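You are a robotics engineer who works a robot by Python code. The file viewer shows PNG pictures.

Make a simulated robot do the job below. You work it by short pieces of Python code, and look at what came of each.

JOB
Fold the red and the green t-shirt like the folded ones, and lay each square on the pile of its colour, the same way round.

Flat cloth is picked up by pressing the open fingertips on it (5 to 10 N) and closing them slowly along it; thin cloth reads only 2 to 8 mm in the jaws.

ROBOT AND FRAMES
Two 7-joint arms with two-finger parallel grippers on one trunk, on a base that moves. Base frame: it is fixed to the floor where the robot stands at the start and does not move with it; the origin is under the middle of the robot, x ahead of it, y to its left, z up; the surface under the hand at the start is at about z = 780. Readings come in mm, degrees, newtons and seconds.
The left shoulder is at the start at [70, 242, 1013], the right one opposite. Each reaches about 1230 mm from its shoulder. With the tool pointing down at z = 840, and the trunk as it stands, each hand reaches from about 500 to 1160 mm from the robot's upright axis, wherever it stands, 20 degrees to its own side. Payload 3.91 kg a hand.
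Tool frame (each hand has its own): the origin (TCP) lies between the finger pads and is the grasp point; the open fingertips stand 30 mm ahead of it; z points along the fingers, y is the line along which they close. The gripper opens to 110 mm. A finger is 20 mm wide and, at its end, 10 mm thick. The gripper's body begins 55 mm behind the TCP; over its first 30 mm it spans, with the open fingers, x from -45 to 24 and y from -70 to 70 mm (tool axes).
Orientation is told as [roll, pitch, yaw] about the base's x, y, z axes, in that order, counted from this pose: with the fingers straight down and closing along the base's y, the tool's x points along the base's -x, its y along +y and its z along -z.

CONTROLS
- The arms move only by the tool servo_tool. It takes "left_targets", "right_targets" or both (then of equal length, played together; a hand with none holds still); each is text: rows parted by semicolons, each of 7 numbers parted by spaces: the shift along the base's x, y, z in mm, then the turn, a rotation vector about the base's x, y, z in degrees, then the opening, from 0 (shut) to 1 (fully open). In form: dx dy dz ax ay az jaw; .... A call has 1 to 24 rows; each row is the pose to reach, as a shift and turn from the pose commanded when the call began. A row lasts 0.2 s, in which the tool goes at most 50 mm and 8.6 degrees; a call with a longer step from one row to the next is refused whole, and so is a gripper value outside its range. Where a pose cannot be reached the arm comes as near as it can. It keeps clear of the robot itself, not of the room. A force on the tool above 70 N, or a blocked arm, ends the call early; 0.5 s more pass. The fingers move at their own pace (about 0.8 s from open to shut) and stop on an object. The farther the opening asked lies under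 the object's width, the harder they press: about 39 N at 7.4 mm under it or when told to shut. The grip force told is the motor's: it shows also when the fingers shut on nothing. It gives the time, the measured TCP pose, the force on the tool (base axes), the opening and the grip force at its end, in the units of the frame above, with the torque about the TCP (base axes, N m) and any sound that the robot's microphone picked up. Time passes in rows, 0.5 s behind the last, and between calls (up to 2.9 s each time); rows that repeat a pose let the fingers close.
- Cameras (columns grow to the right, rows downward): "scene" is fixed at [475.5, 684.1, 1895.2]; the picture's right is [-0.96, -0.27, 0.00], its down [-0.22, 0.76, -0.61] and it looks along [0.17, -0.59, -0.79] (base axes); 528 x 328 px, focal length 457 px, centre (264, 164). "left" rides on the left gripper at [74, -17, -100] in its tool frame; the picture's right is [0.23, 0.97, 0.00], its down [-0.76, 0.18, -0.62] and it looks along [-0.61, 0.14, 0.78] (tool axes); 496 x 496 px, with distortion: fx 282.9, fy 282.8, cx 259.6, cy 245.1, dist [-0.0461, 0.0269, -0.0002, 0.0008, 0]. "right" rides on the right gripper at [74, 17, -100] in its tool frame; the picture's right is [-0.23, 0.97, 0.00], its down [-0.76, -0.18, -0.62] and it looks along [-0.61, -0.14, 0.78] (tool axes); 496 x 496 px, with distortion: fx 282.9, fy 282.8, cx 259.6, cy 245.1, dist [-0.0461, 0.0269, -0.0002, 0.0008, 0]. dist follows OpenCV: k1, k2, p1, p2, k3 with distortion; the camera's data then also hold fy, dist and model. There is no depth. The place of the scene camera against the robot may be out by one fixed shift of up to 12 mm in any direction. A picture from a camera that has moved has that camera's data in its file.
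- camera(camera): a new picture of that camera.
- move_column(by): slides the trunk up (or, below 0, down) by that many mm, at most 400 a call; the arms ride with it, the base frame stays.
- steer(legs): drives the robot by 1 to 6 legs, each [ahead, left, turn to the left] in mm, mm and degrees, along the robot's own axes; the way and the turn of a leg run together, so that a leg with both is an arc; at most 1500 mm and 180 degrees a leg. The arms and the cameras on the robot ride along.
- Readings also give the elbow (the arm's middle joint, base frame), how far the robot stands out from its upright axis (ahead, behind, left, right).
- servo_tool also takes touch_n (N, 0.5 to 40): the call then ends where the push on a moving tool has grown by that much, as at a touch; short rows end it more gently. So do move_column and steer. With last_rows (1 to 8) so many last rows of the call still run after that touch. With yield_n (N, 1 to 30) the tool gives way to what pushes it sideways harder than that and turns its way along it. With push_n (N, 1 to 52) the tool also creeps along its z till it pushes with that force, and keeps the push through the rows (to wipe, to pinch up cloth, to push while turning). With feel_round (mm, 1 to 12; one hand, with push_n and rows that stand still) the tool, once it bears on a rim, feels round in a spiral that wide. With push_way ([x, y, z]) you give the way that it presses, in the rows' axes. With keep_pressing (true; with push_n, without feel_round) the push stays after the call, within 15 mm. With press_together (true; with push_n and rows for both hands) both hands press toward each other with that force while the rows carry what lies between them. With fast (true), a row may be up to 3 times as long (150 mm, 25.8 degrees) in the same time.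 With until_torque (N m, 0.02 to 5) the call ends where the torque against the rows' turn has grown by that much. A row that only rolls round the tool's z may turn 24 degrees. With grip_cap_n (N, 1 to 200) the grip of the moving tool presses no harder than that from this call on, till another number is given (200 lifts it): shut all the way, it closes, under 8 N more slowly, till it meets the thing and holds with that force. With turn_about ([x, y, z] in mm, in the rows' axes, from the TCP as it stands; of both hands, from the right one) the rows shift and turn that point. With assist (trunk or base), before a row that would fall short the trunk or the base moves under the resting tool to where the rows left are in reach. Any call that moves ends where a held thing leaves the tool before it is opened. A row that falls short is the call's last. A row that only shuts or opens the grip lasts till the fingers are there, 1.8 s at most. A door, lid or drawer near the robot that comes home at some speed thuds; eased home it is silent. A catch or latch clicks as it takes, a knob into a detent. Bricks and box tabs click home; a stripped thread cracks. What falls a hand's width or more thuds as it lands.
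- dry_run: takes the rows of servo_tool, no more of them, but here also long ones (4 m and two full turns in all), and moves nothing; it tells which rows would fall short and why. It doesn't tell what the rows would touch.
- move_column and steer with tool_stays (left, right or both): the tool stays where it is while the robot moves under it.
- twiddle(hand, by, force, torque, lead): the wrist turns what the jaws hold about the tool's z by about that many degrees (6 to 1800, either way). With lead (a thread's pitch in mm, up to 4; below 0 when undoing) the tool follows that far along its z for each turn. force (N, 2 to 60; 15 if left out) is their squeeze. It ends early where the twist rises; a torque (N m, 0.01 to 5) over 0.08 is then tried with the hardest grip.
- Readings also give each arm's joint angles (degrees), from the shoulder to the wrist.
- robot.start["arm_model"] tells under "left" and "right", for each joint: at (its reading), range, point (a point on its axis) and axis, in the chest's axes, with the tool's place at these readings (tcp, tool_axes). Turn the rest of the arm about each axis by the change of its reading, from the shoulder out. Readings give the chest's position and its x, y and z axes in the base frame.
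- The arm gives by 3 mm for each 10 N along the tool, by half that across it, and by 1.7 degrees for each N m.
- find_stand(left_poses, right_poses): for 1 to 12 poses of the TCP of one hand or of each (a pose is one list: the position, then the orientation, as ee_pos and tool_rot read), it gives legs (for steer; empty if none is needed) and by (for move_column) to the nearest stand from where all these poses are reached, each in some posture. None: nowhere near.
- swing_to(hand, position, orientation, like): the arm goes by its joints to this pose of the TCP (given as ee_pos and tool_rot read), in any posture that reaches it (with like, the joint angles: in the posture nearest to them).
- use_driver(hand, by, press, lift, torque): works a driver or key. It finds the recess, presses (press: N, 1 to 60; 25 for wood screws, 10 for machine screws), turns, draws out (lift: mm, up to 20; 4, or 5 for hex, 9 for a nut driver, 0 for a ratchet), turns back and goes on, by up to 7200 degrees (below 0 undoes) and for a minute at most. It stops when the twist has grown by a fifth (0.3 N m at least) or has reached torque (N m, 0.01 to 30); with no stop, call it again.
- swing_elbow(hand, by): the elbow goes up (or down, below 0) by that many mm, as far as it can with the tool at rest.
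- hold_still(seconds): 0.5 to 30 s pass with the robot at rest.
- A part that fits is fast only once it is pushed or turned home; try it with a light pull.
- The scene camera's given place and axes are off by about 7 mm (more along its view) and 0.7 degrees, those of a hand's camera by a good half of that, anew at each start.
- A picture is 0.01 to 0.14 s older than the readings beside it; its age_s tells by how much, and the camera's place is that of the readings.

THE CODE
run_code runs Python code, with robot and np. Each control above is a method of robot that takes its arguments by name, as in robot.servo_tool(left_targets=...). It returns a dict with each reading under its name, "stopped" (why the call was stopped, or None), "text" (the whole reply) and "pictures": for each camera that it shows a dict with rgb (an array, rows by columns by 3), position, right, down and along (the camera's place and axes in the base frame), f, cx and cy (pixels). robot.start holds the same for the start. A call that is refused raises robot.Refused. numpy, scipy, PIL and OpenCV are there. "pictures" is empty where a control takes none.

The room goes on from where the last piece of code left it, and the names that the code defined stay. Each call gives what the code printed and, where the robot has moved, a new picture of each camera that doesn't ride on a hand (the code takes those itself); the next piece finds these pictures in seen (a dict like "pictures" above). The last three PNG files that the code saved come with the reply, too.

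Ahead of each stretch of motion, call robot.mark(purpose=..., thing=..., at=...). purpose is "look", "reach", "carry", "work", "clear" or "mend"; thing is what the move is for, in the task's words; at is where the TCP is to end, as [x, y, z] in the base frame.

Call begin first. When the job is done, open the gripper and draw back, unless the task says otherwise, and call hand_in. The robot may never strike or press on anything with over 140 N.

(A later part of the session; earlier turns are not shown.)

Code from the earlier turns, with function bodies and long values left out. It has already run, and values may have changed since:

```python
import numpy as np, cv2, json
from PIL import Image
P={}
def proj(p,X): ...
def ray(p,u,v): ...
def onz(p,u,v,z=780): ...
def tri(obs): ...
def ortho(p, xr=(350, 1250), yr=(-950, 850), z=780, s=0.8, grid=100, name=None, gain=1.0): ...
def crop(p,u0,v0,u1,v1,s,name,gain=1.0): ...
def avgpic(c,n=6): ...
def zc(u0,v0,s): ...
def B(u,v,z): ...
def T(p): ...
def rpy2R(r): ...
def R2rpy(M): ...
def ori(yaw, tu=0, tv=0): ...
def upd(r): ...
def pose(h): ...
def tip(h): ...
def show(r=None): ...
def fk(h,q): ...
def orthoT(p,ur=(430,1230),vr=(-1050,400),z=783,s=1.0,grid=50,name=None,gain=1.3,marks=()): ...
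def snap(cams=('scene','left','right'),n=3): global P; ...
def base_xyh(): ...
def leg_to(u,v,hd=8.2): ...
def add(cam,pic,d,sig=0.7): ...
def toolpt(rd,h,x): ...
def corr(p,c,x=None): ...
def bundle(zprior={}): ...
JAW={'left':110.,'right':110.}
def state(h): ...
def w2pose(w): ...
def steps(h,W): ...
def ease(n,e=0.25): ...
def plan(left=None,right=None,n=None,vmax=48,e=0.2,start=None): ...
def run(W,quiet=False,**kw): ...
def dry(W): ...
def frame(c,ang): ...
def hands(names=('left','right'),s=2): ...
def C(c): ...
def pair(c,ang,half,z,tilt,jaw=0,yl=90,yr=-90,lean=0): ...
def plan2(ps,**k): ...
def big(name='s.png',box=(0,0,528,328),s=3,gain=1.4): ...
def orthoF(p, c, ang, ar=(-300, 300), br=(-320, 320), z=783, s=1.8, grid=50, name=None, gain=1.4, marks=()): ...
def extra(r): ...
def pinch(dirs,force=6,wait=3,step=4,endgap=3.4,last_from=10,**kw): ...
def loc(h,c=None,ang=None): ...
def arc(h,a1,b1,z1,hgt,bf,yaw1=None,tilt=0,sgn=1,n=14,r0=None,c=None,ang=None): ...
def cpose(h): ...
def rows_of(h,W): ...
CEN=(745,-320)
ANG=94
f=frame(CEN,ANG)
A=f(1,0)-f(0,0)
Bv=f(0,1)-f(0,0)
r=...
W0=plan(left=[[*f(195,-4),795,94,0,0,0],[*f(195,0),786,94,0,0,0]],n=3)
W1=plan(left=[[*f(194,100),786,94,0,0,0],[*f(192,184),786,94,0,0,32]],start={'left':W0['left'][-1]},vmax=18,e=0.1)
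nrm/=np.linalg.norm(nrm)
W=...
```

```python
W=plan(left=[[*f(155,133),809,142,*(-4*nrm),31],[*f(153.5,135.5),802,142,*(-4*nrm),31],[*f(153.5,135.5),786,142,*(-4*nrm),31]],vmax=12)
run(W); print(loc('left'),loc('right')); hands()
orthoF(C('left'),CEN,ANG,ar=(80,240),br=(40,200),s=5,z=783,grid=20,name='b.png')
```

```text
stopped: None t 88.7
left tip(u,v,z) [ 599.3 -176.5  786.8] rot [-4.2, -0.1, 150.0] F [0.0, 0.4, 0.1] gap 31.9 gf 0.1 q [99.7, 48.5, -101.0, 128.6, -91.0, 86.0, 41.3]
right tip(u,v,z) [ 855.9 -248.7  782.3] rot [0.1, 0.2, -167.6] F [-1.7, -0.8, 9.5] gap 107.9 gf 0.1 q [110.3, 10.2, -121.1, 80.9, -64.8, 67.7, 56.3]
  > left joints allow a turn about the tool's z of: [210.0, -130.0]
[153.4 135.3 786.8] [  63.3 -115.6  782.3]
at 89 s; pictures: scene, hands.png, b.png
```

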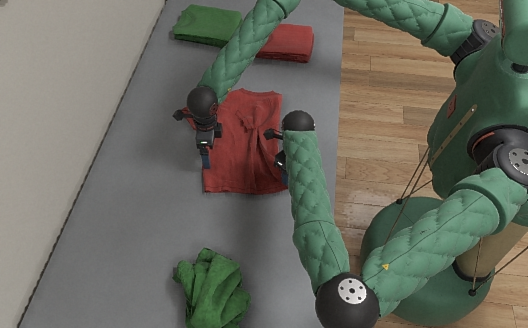

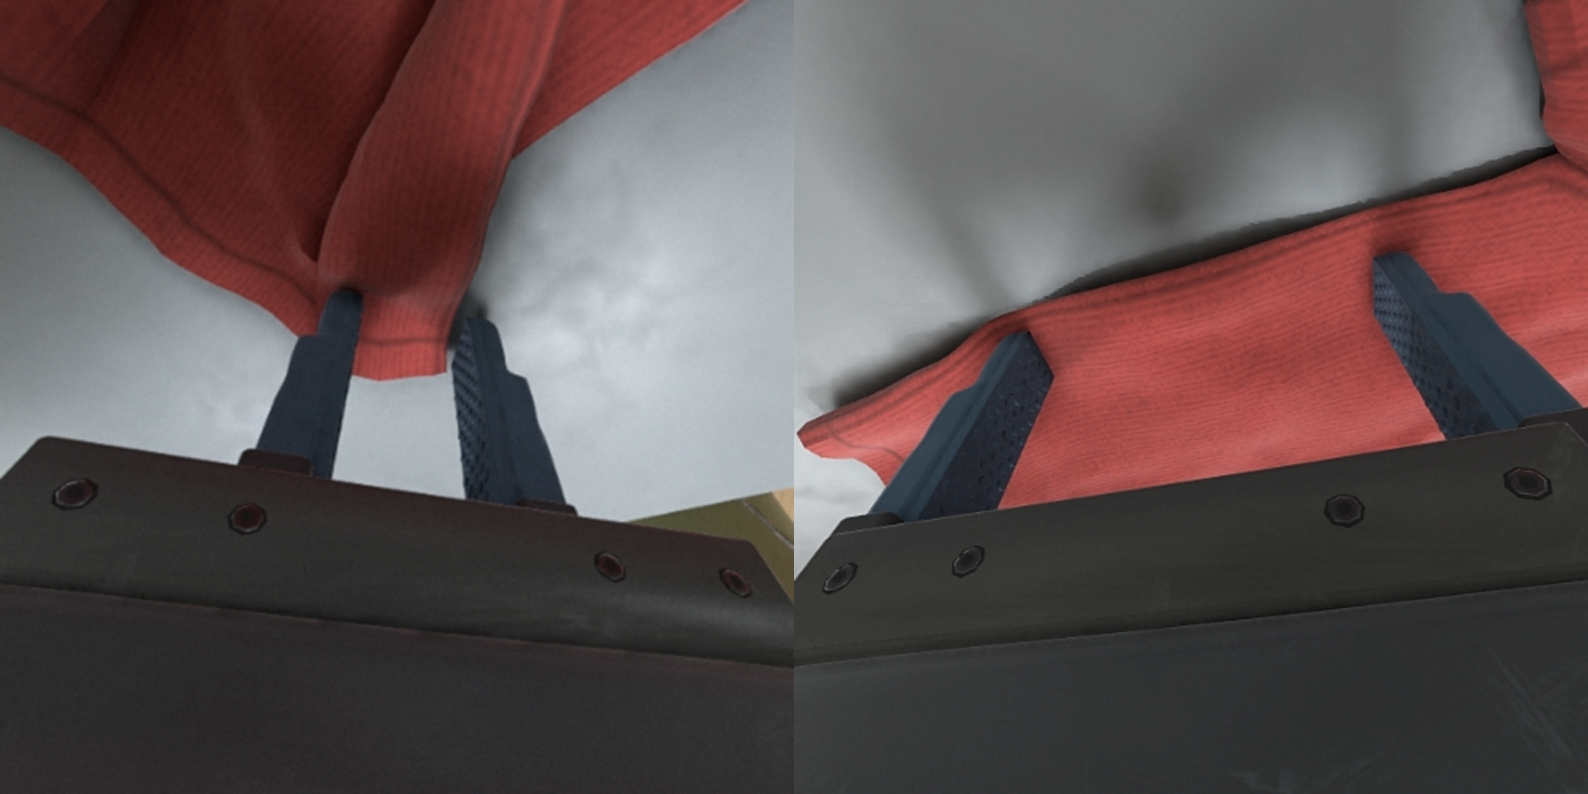

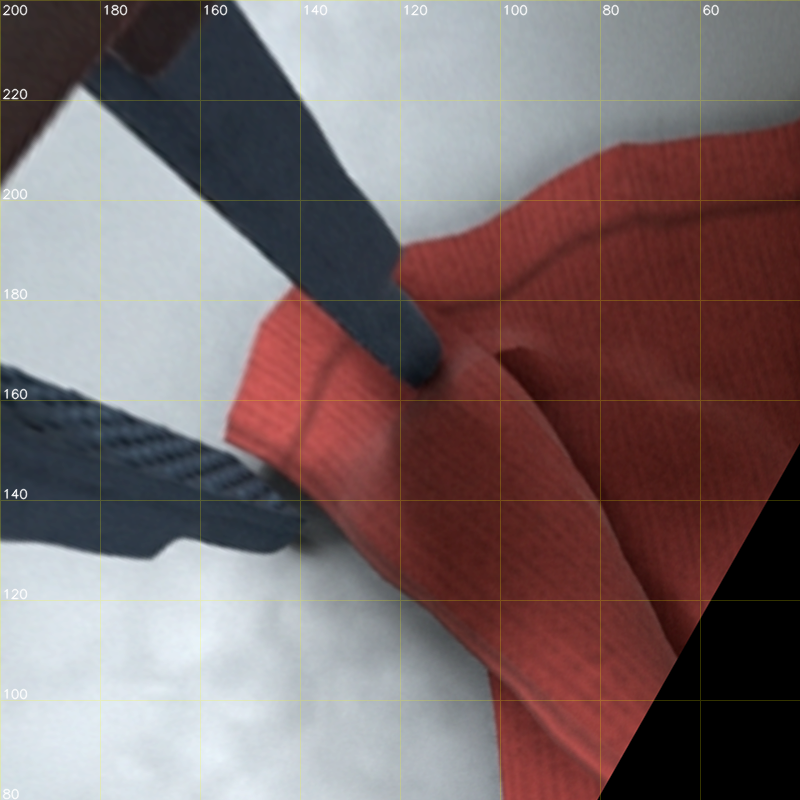

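```python
pinch({'left':np.zeros(2)},force=5,wait=3,step=4); print(loc('left'),loc('right')); hands()
crop(P['left'],160,90,360,290,5,'b.png',1.8)
```

```text
stopped: None t 92.0
left tip(u,v,z) [ 599.9 -175.9  782.5] rot [-4.7, 0.0, 150.2] F [-0.4, 1.2, 6.0] gap 4.0 gf 39.6 q [99.3, 48.4, -101.1, 128.6, -91.8, 86.1, 41.7]
right tip(u,v,z) [ 855.8 -248.7  782.3] rot [0.1, 0.2, -167.6] F [-1.0, -1.1, 9.3] gap 107.9 gf 0.0 q [110.3, 10.2, -121.1, 80.8, -64.8, 67.7, 56.3]
[153.9 134.7 782.5] [  63.4 -115.5  782.3]
at 92 s; pictures: scene, hands.png, b.png
```

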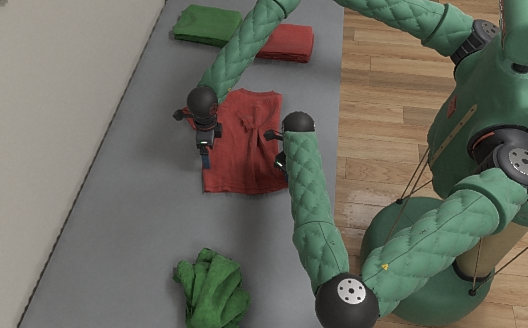

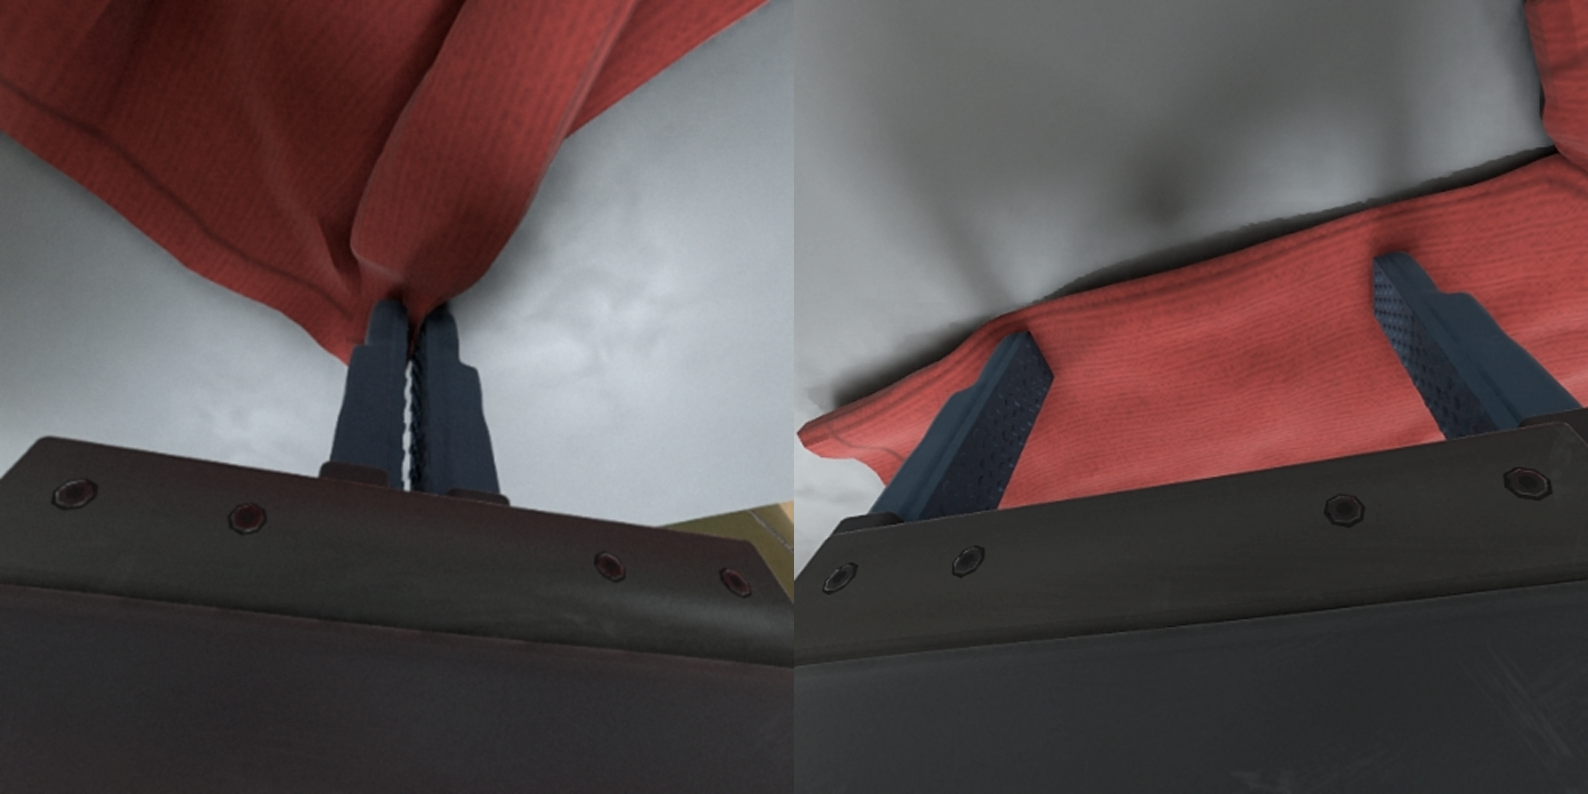

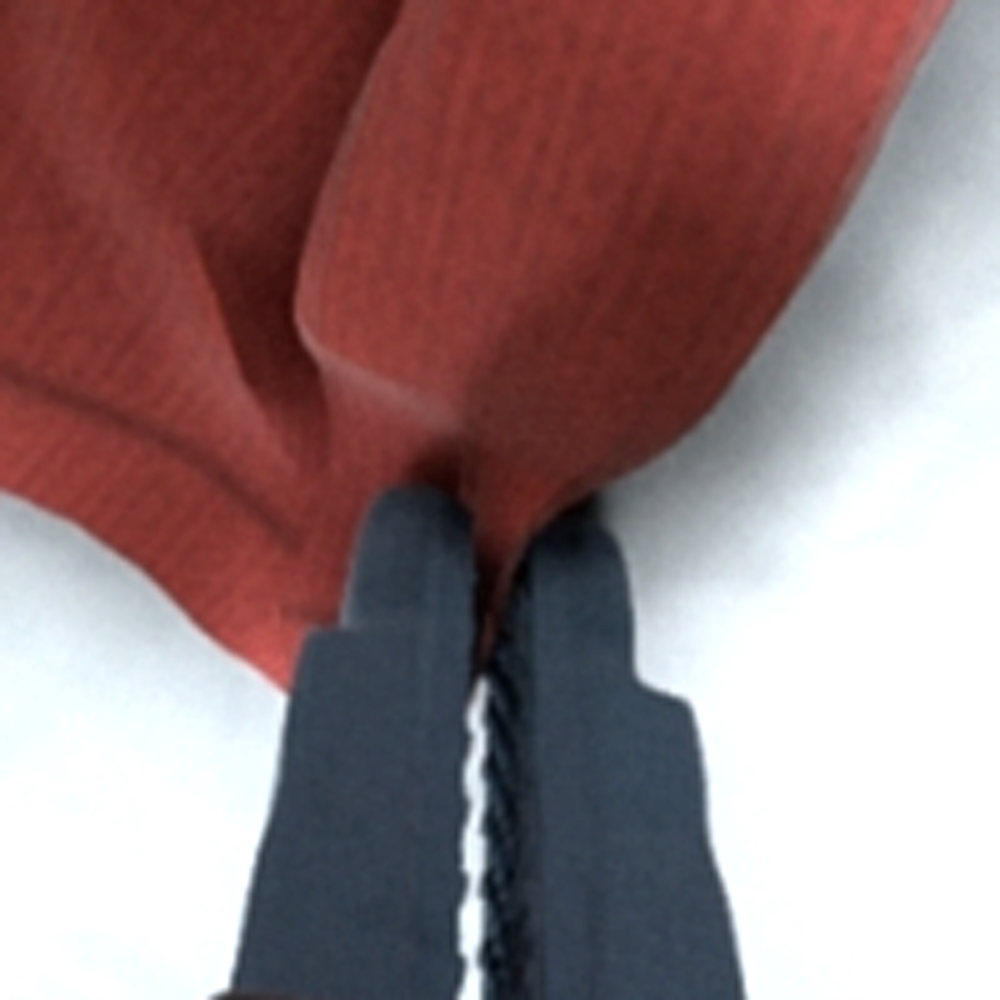

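```python
robot.mark(purpose='work',thing='near hem corner of the red t-shirt (fold)',at=B(*f(200,10),822).round().tolist())
W=plan(left=[[*f(170,135),812,128,0,0,0],[*f(190,112),830,106,*(8*Bv),0],[*f(199,75),818,96,*(20*Bv),0],[*f(200,50),803,94,*(28*Bv),0],[*f(200,36),796,94,*(30*Bv),0]],
       right=[[*f(55,-122),830,-170,0,0,100],[*f(0,-160),862,-125,0,0,60],[*f(-50,-190),865,-80,0,0,36],[*f(-66,-195),862,-60,0,0,31],[*f(-70,-196),858,-53,0,0,31]],vmax=34)
print(len(W['left'])); r=dry(W)
if 'every row' in r['text']:
    run(W); print(loc('left'),loc('right')); hands()
    orthoF(C('scene'),CEN,ANG,ar=(-280,260),br=(-280,260),z=787,name='a.png')
    a=orthoF(C('left'),CEN,ANG,ar=(80,260),br=(-40,160),s=4,z=788,grid=20)
    b=orthoF(C('right'),CEN,ANG,ar=(-160,20),br=(-280,-80),s=4,z=784,grid=20)
    Image.fromarray(np.hstack([a,b])).save('b.png')
```

```text
22
every row is in reach
stopped: None t 96.8
left tip(u,v,z) [ 694.8 -122.9  796.7] rot [30.3, -0.1, 102.3] F [0.0, 0.4, 0.1] gap 3.7 gf 39.5 q [94.2, 45.3, -97.3, 100.3, -62.5, 100.7, -30.0]
right tip(u,v,z) [ 945.1 -375.6  857. ] rot [0.2, -0.1, -44.9] F [-0.1, 0.2, 0.1] gap 32.9 gf 0.2 q [105.0, 20.0, -107.3, 71.8, -73.3, 82.5, -77.9]
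  > left joints allow a turn about the tool's z of: [140.0, -220.0]
  > right joints allow a turn about the tool's z of: [260.0, -90.0]
[200.1  36.4 796.7] [ -69.4 -195.7  857. ]
at 97 s; pictures: scene, hands.png, a.png, b.png
```

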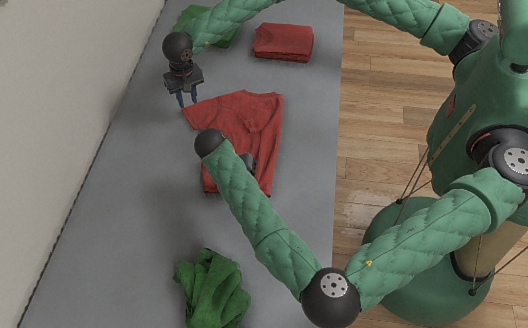

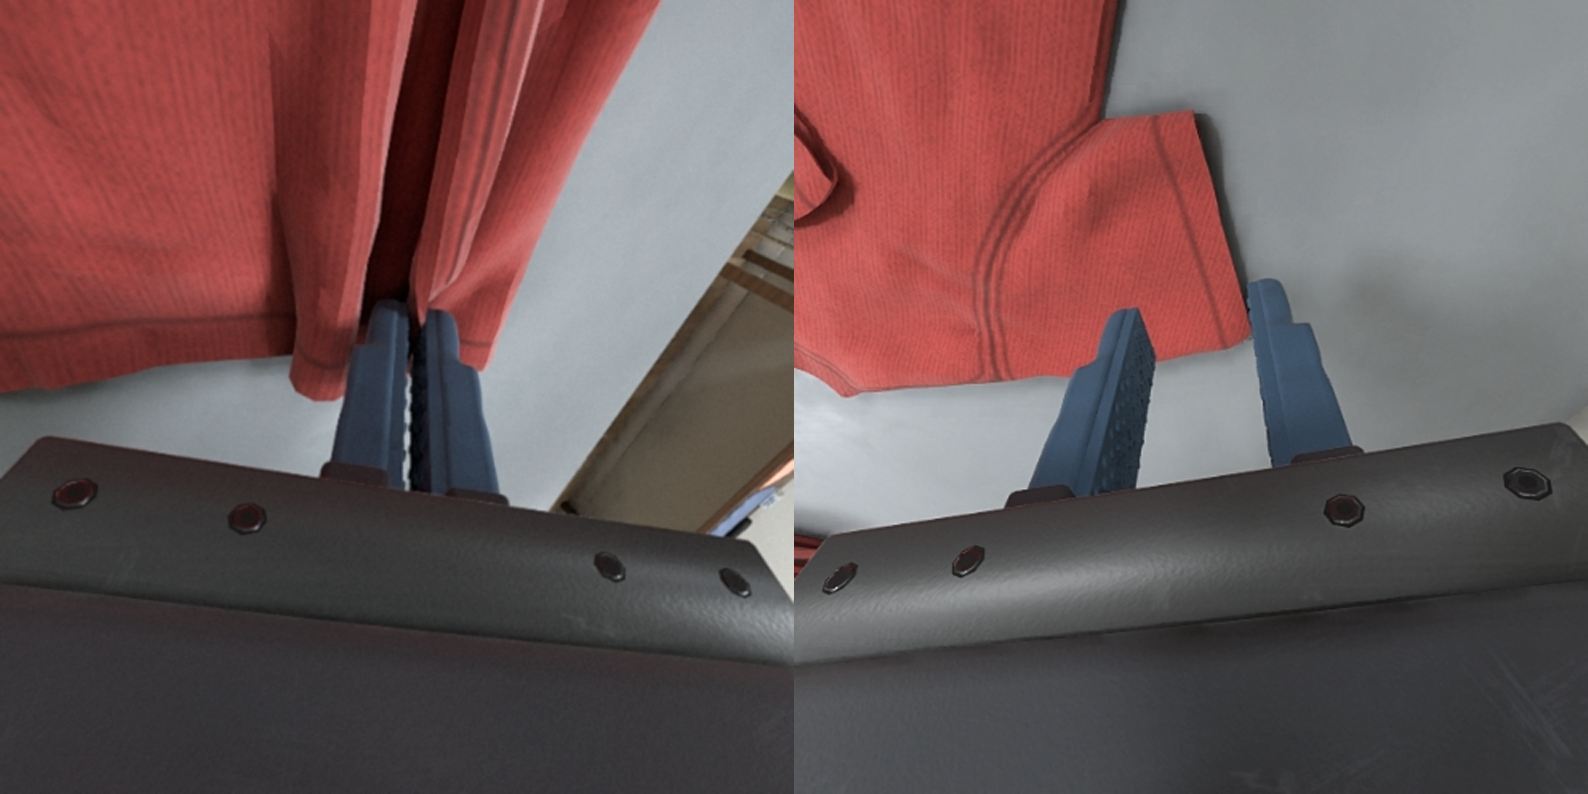

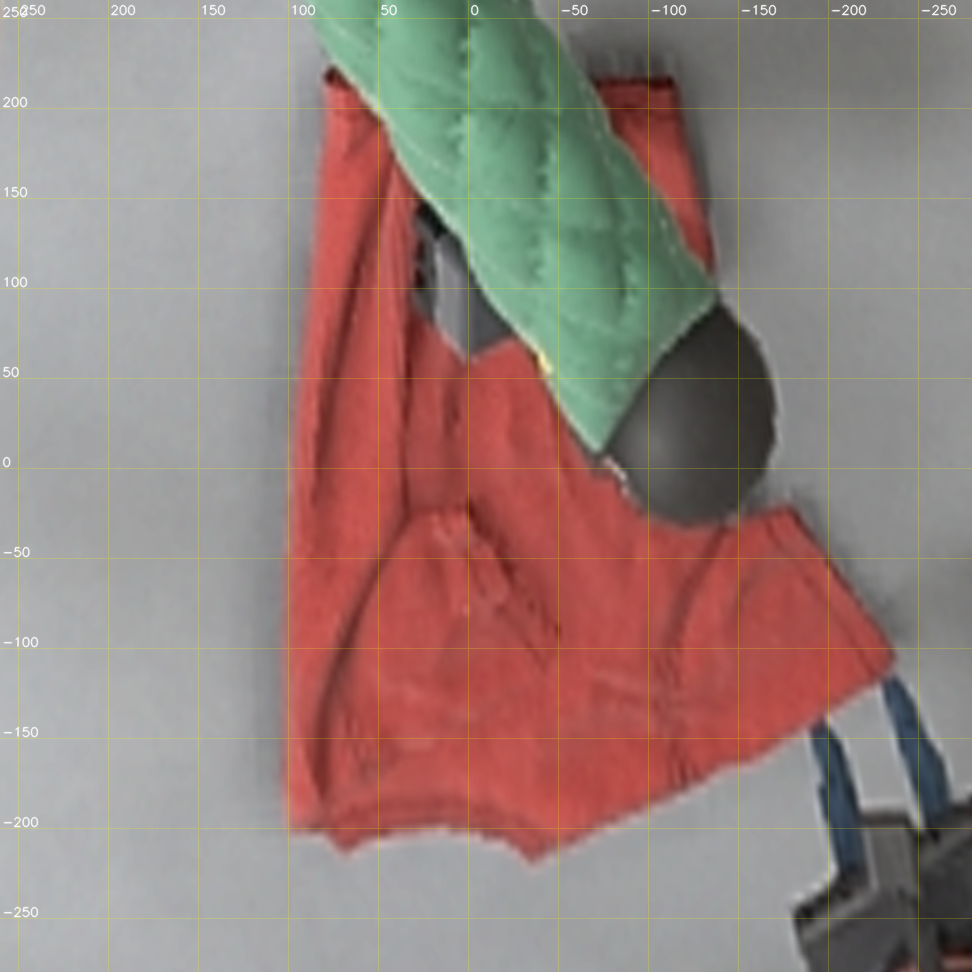

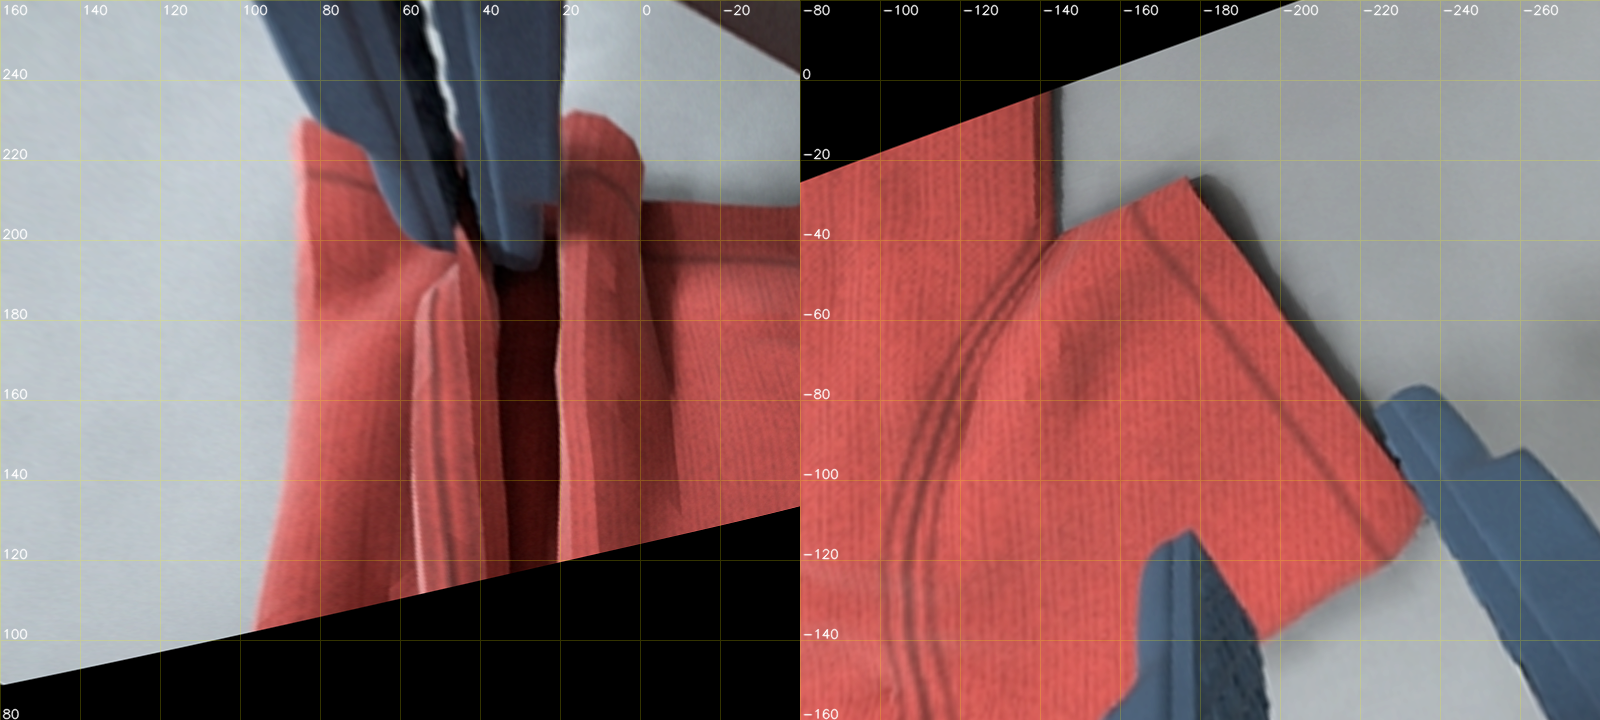

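```python
robot.mark(purpose='clear',thing='near hem corner of the red t-shirt',at=B(*f(192,10),870).round().tolist())
W0={'left':np.array([[*f(200,35),801,94,*(30*Bv),18],[*f(200,35),801,94,*(30*Bv),18]])}
W1=plan(left=[[*f(199,14),822,94,*(22*Bv),24],[*f(194,10),842,94,0,0,44]],start={'left':W0['left'][-1]},vmax=20)
run({'left':np.vstack([W0['left'],W1['left']])}); print(loc('left')); hands()
orthoF(C('scene'),CEN,ANG,ar=(-280,260),br=(-280,260),z=787,name='a.png')
orthoF(C('left'),CEN,ANG,ar=(80,260),br=(-150,130),s=4.5,z=788,grid=20,name='b.png')
```

```text
stopped: None t 98.6
left tip(u,v,z) [ 722.  -127.   842.3] rot [0.1, -0.1, 101.9] F [-0.2, 0.5, -0.8] gap 43.7 gf 0.1 q [99.7, 49.5, -95.7, 112.1, -84.1, 89.1, -24.3]
right tip(u,v,z) [ 945.4 -376.   856.4] rot [0.2, 0.0, -45.0] F [0.0, 0.3, -0.2] gap 32.9 gf 0.1 q [104.9, 20.0, -107.4, 71.7, -73.3, 82.5, -78.0]
  > left joints allow a turn about the tool's z of: [140.0, -200.0]
[194.1   9.5 842.3]
at 99 s; pictures: scene, hands.png, a.png, b.png
```

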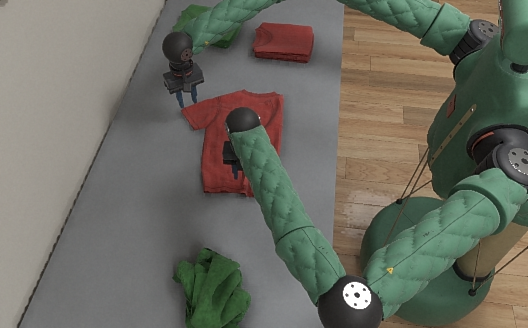

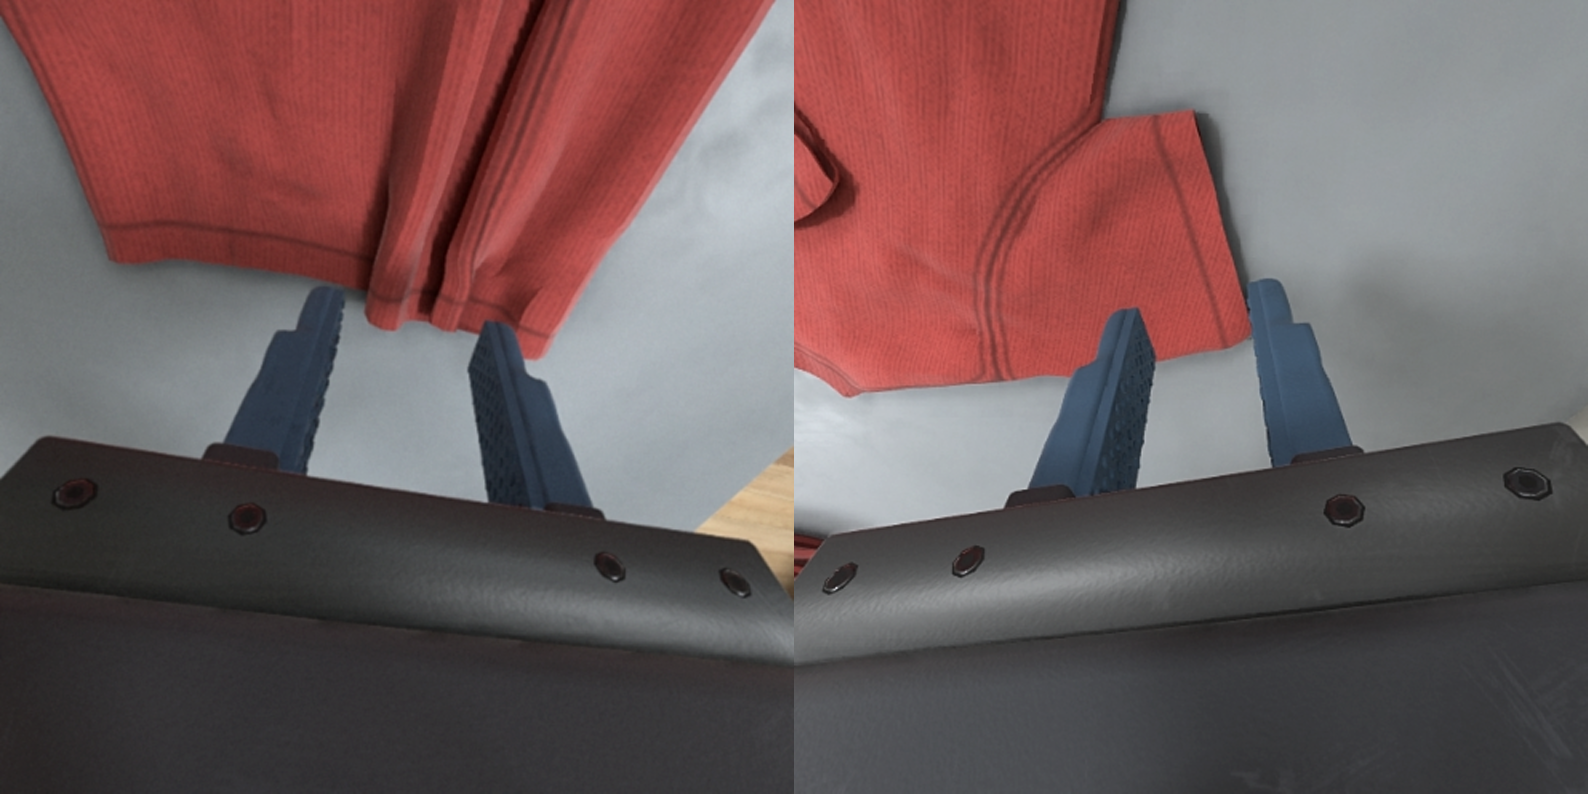

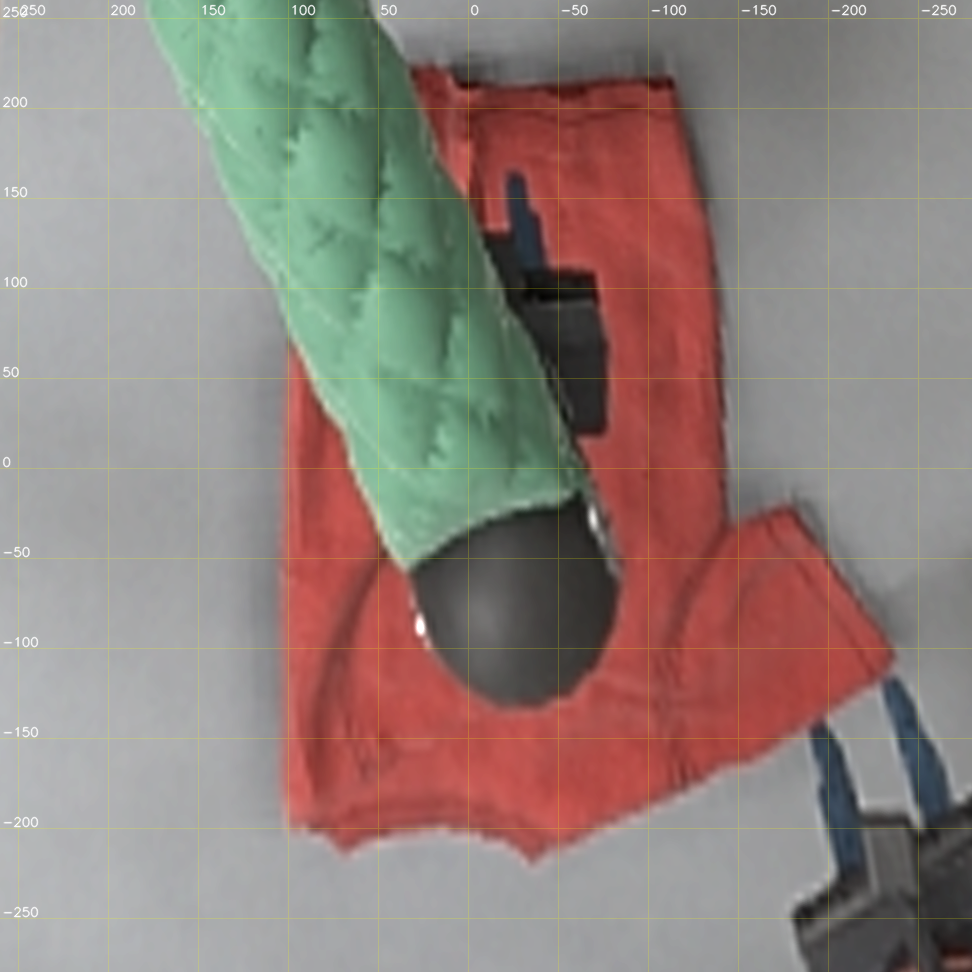

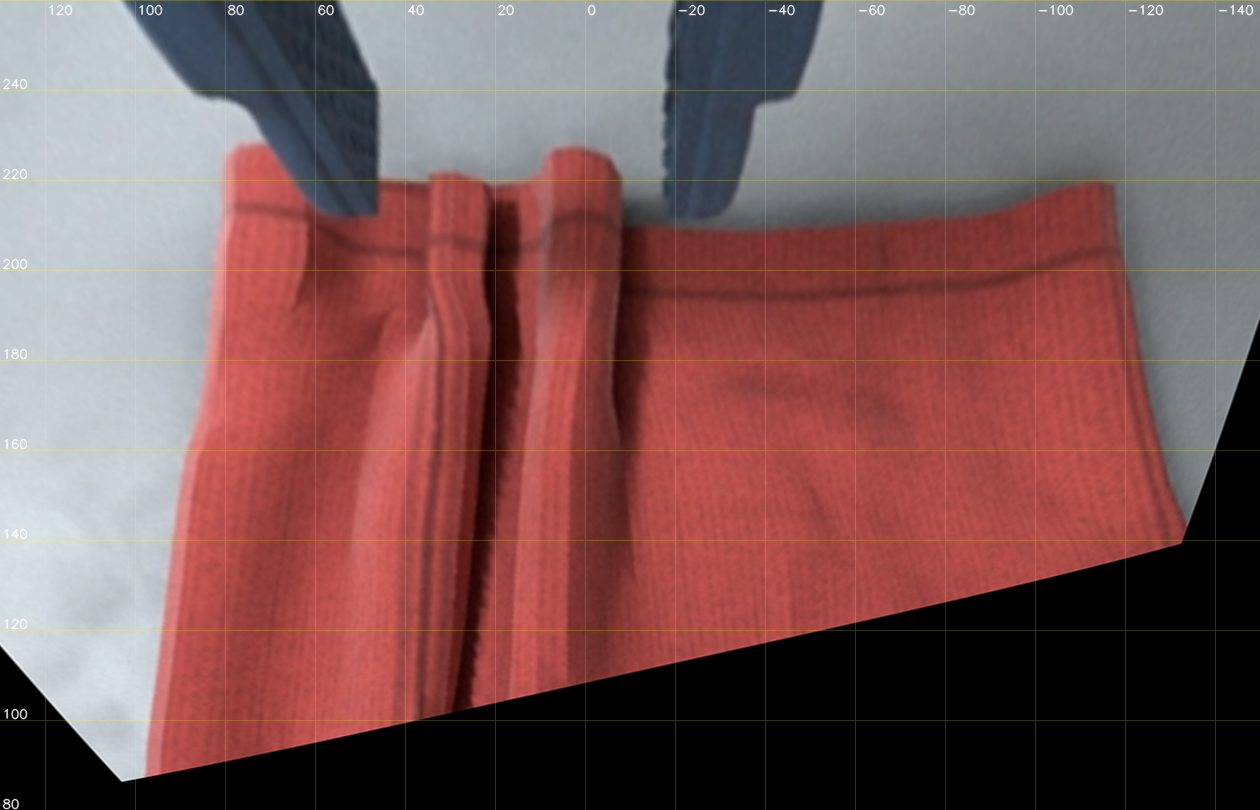

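```python
robot.mark(purpose='mend',thing='hem of the red t-shirt (smooth the ridge)',at=B(*f(192,12),814).round().tolist())
run(plan(left=[[*f(192,12),812,94,*(1.6*Bv),56],[*f(192,12),789,94,*(1.6*Bv),56]],vmax=20),quiet=True)
def spread(h,g1,force=7,wait=4,step=6,drift=(0,0)):
    g0=JAW[h]; n=int(np.ceil((g1-g0)/step)); rows=[]
    for i,j in enumerate([g0]*wait+list(np.linspace(g0,g1,n+1)[1:])):
        s=B(*(np.array(drift,float)*(j-g0)/2),0); rows.append(f'{s[0]:.2f} {s[1]:.2f} 0 0 0 0 {j/110:.4f}')
    r=upd(robot.servo_tool(**{h+'_targets':'; '.join(rows)},push_n=force)); JAW[h]=g1; show(r); extra(r)
spread('left',104,drift=0.1*Bv); print(loc('left')); hands()
orthoF(C('scene'),CEN,ANG,ar=(-280,260),br=(-280,260),z=787,name='a.png')
orthoF(C('left'),CEN,ANG,ar=(80,260),br=(-150,130),s=4.5,z=786,grid=20,name='b.png')
```

```text
stopped: None t 104.4
left tip(u,v,z) [ 716.8 -129.8  783.4] rot [1.2, 0.0, 102.2] F [1.0, 1.6, 6.5] gap 103.8 gf 0.1 q [96.6, 49.3, -98.2, 112.4, -86.7, 85.8, -23.5]
right tip(u,v,z) [ 945.4 -375.6  856.4] rot [0.2, -0.1, -45.0] F [0.0, 0.2, 0.3] gap 32.9 gf 0.1 q [104.9, 19.9, -107.3, 71.6, -73.2, 82.6, -78.0]
[191.7  14.9 783.4]
at 105 s; pictures: scene, hands.png, a.png, b.png
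```

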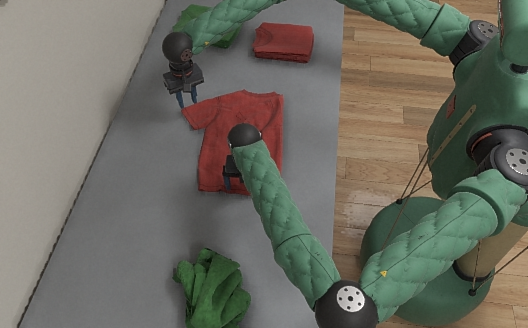

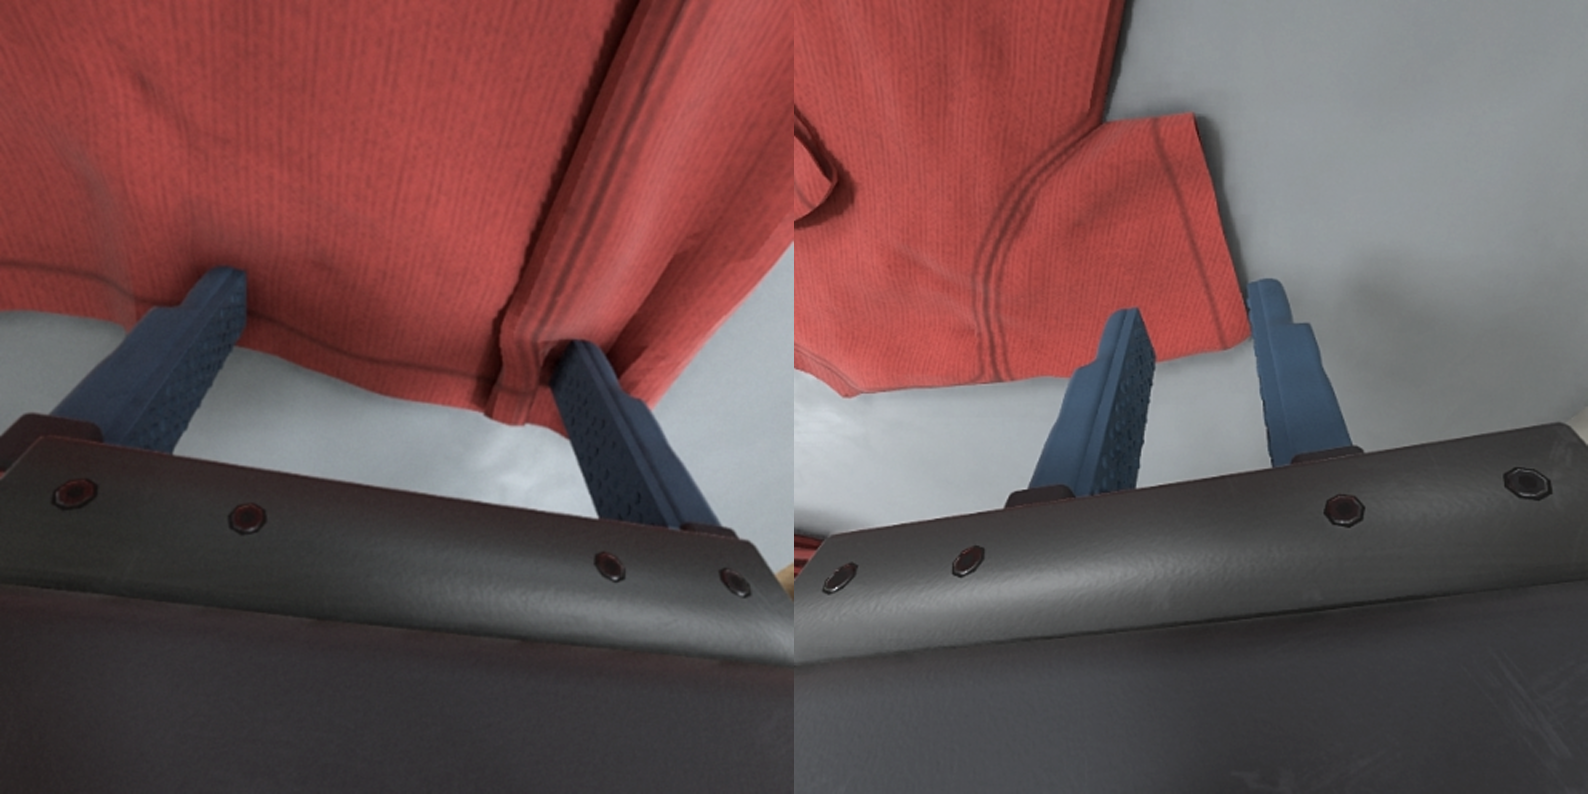

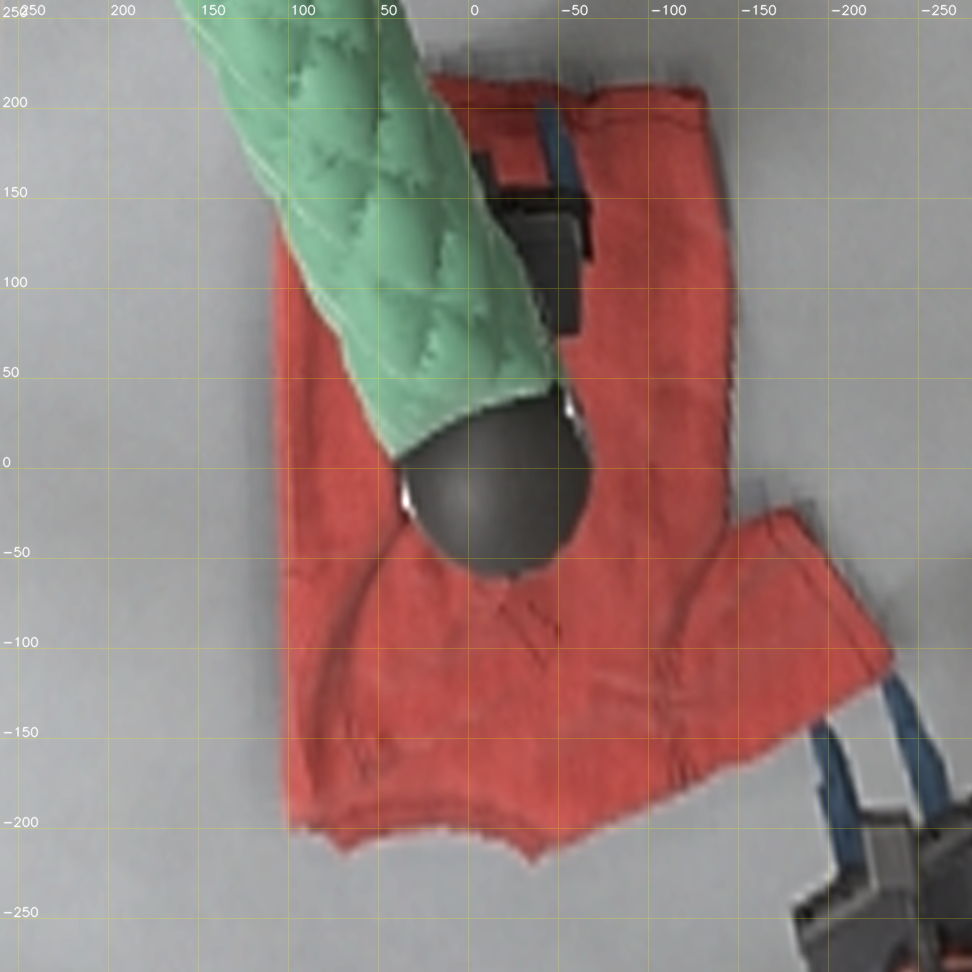

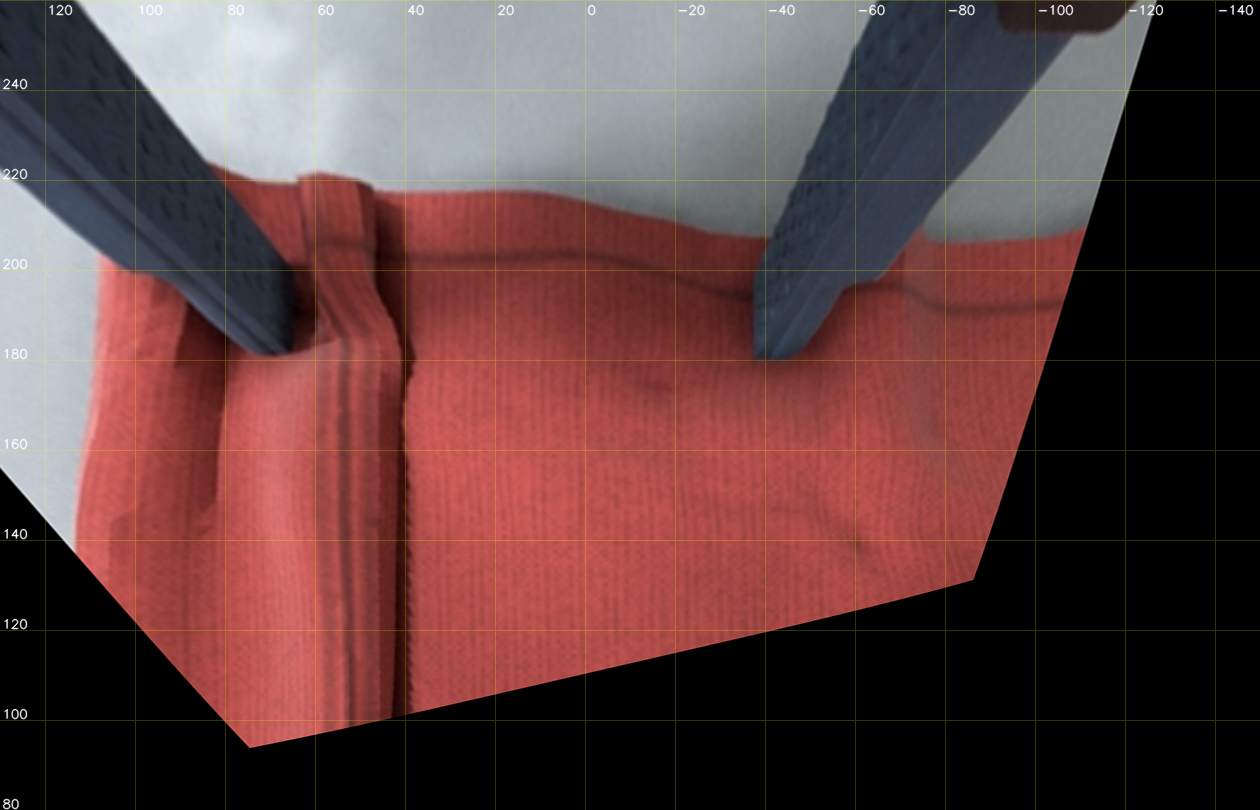

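```python
nR=0.579*A-0.815*Bv
robot.mark(purpose='reach',thing='far side of the red t-shirt',at=B(*f(190,-120),830).round().tolist())
W=plan(left=[[*f(192,10),815,94,0,0,100],[*f(190,-70),835,94,*(2*Bv),55],[*f(188,-120),812,97,*(4*Bv),30]],
       right=[[*f(-69,-195),850,-53,0,0,31],[*f(-69,-194),830,-52,*(-2*nR),31],[*f(-69,-193),806,-51,*(-4*nR),31]],vmax=30)
run(W); print(loc('left'),loc('right')); hands()
a=orthoF(C('left'),CEN,ANG,ar=(100,240),br=(-190,-50),s=5.5,z=783,grid=20)
b=orthoF(C('right'),CEN,ANG,ar=(-140,0),br=(-260,-120),s=5.5,z=784,grid=20,marks=[(-69+.579*15.5,-193-.815*15.5),(-69-.579*15.5,-193+.815*15.5)])
Image.fromarray(np.hstack([a,b])).save('b.png')
orthoF(C('scene'),CEN,ANG,ar=(-280,260),br=(-280,260),z=787,name='a.png')
```

```text
stopped: None t 106.7
left tip(u,v,z) [ 851.1 -123.8  812.3] rot [4.3, 0.2, 105.1] F [-0.5, 0.3, -0.3] gap 30.1 gf 0.0 q [96.7, 40.5, -96.6, 90.4, -81.8, 89.6, -33.9]
right tip(u,v,z) [ 942.4 -375.9  806.3] rot [-4.1, 0.0, -42.8] F [0.0, 0.0, 0.2] gap 32.9 gf 0.1 q [102.0, 18.3, -108.6, 69.8, -73.8, 84.0, -80.6]
  > left joints allow a turn about the tool's z of: [130.0, -210.0]
  > right joints allow a turn about the tool's z of: [260.0, -90.0]
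[ 188.3 -119.5  812.3] [ -69.6 -193.   806.3]
at 107 s; pictures: scene, hands.png, b.png, a.png
```

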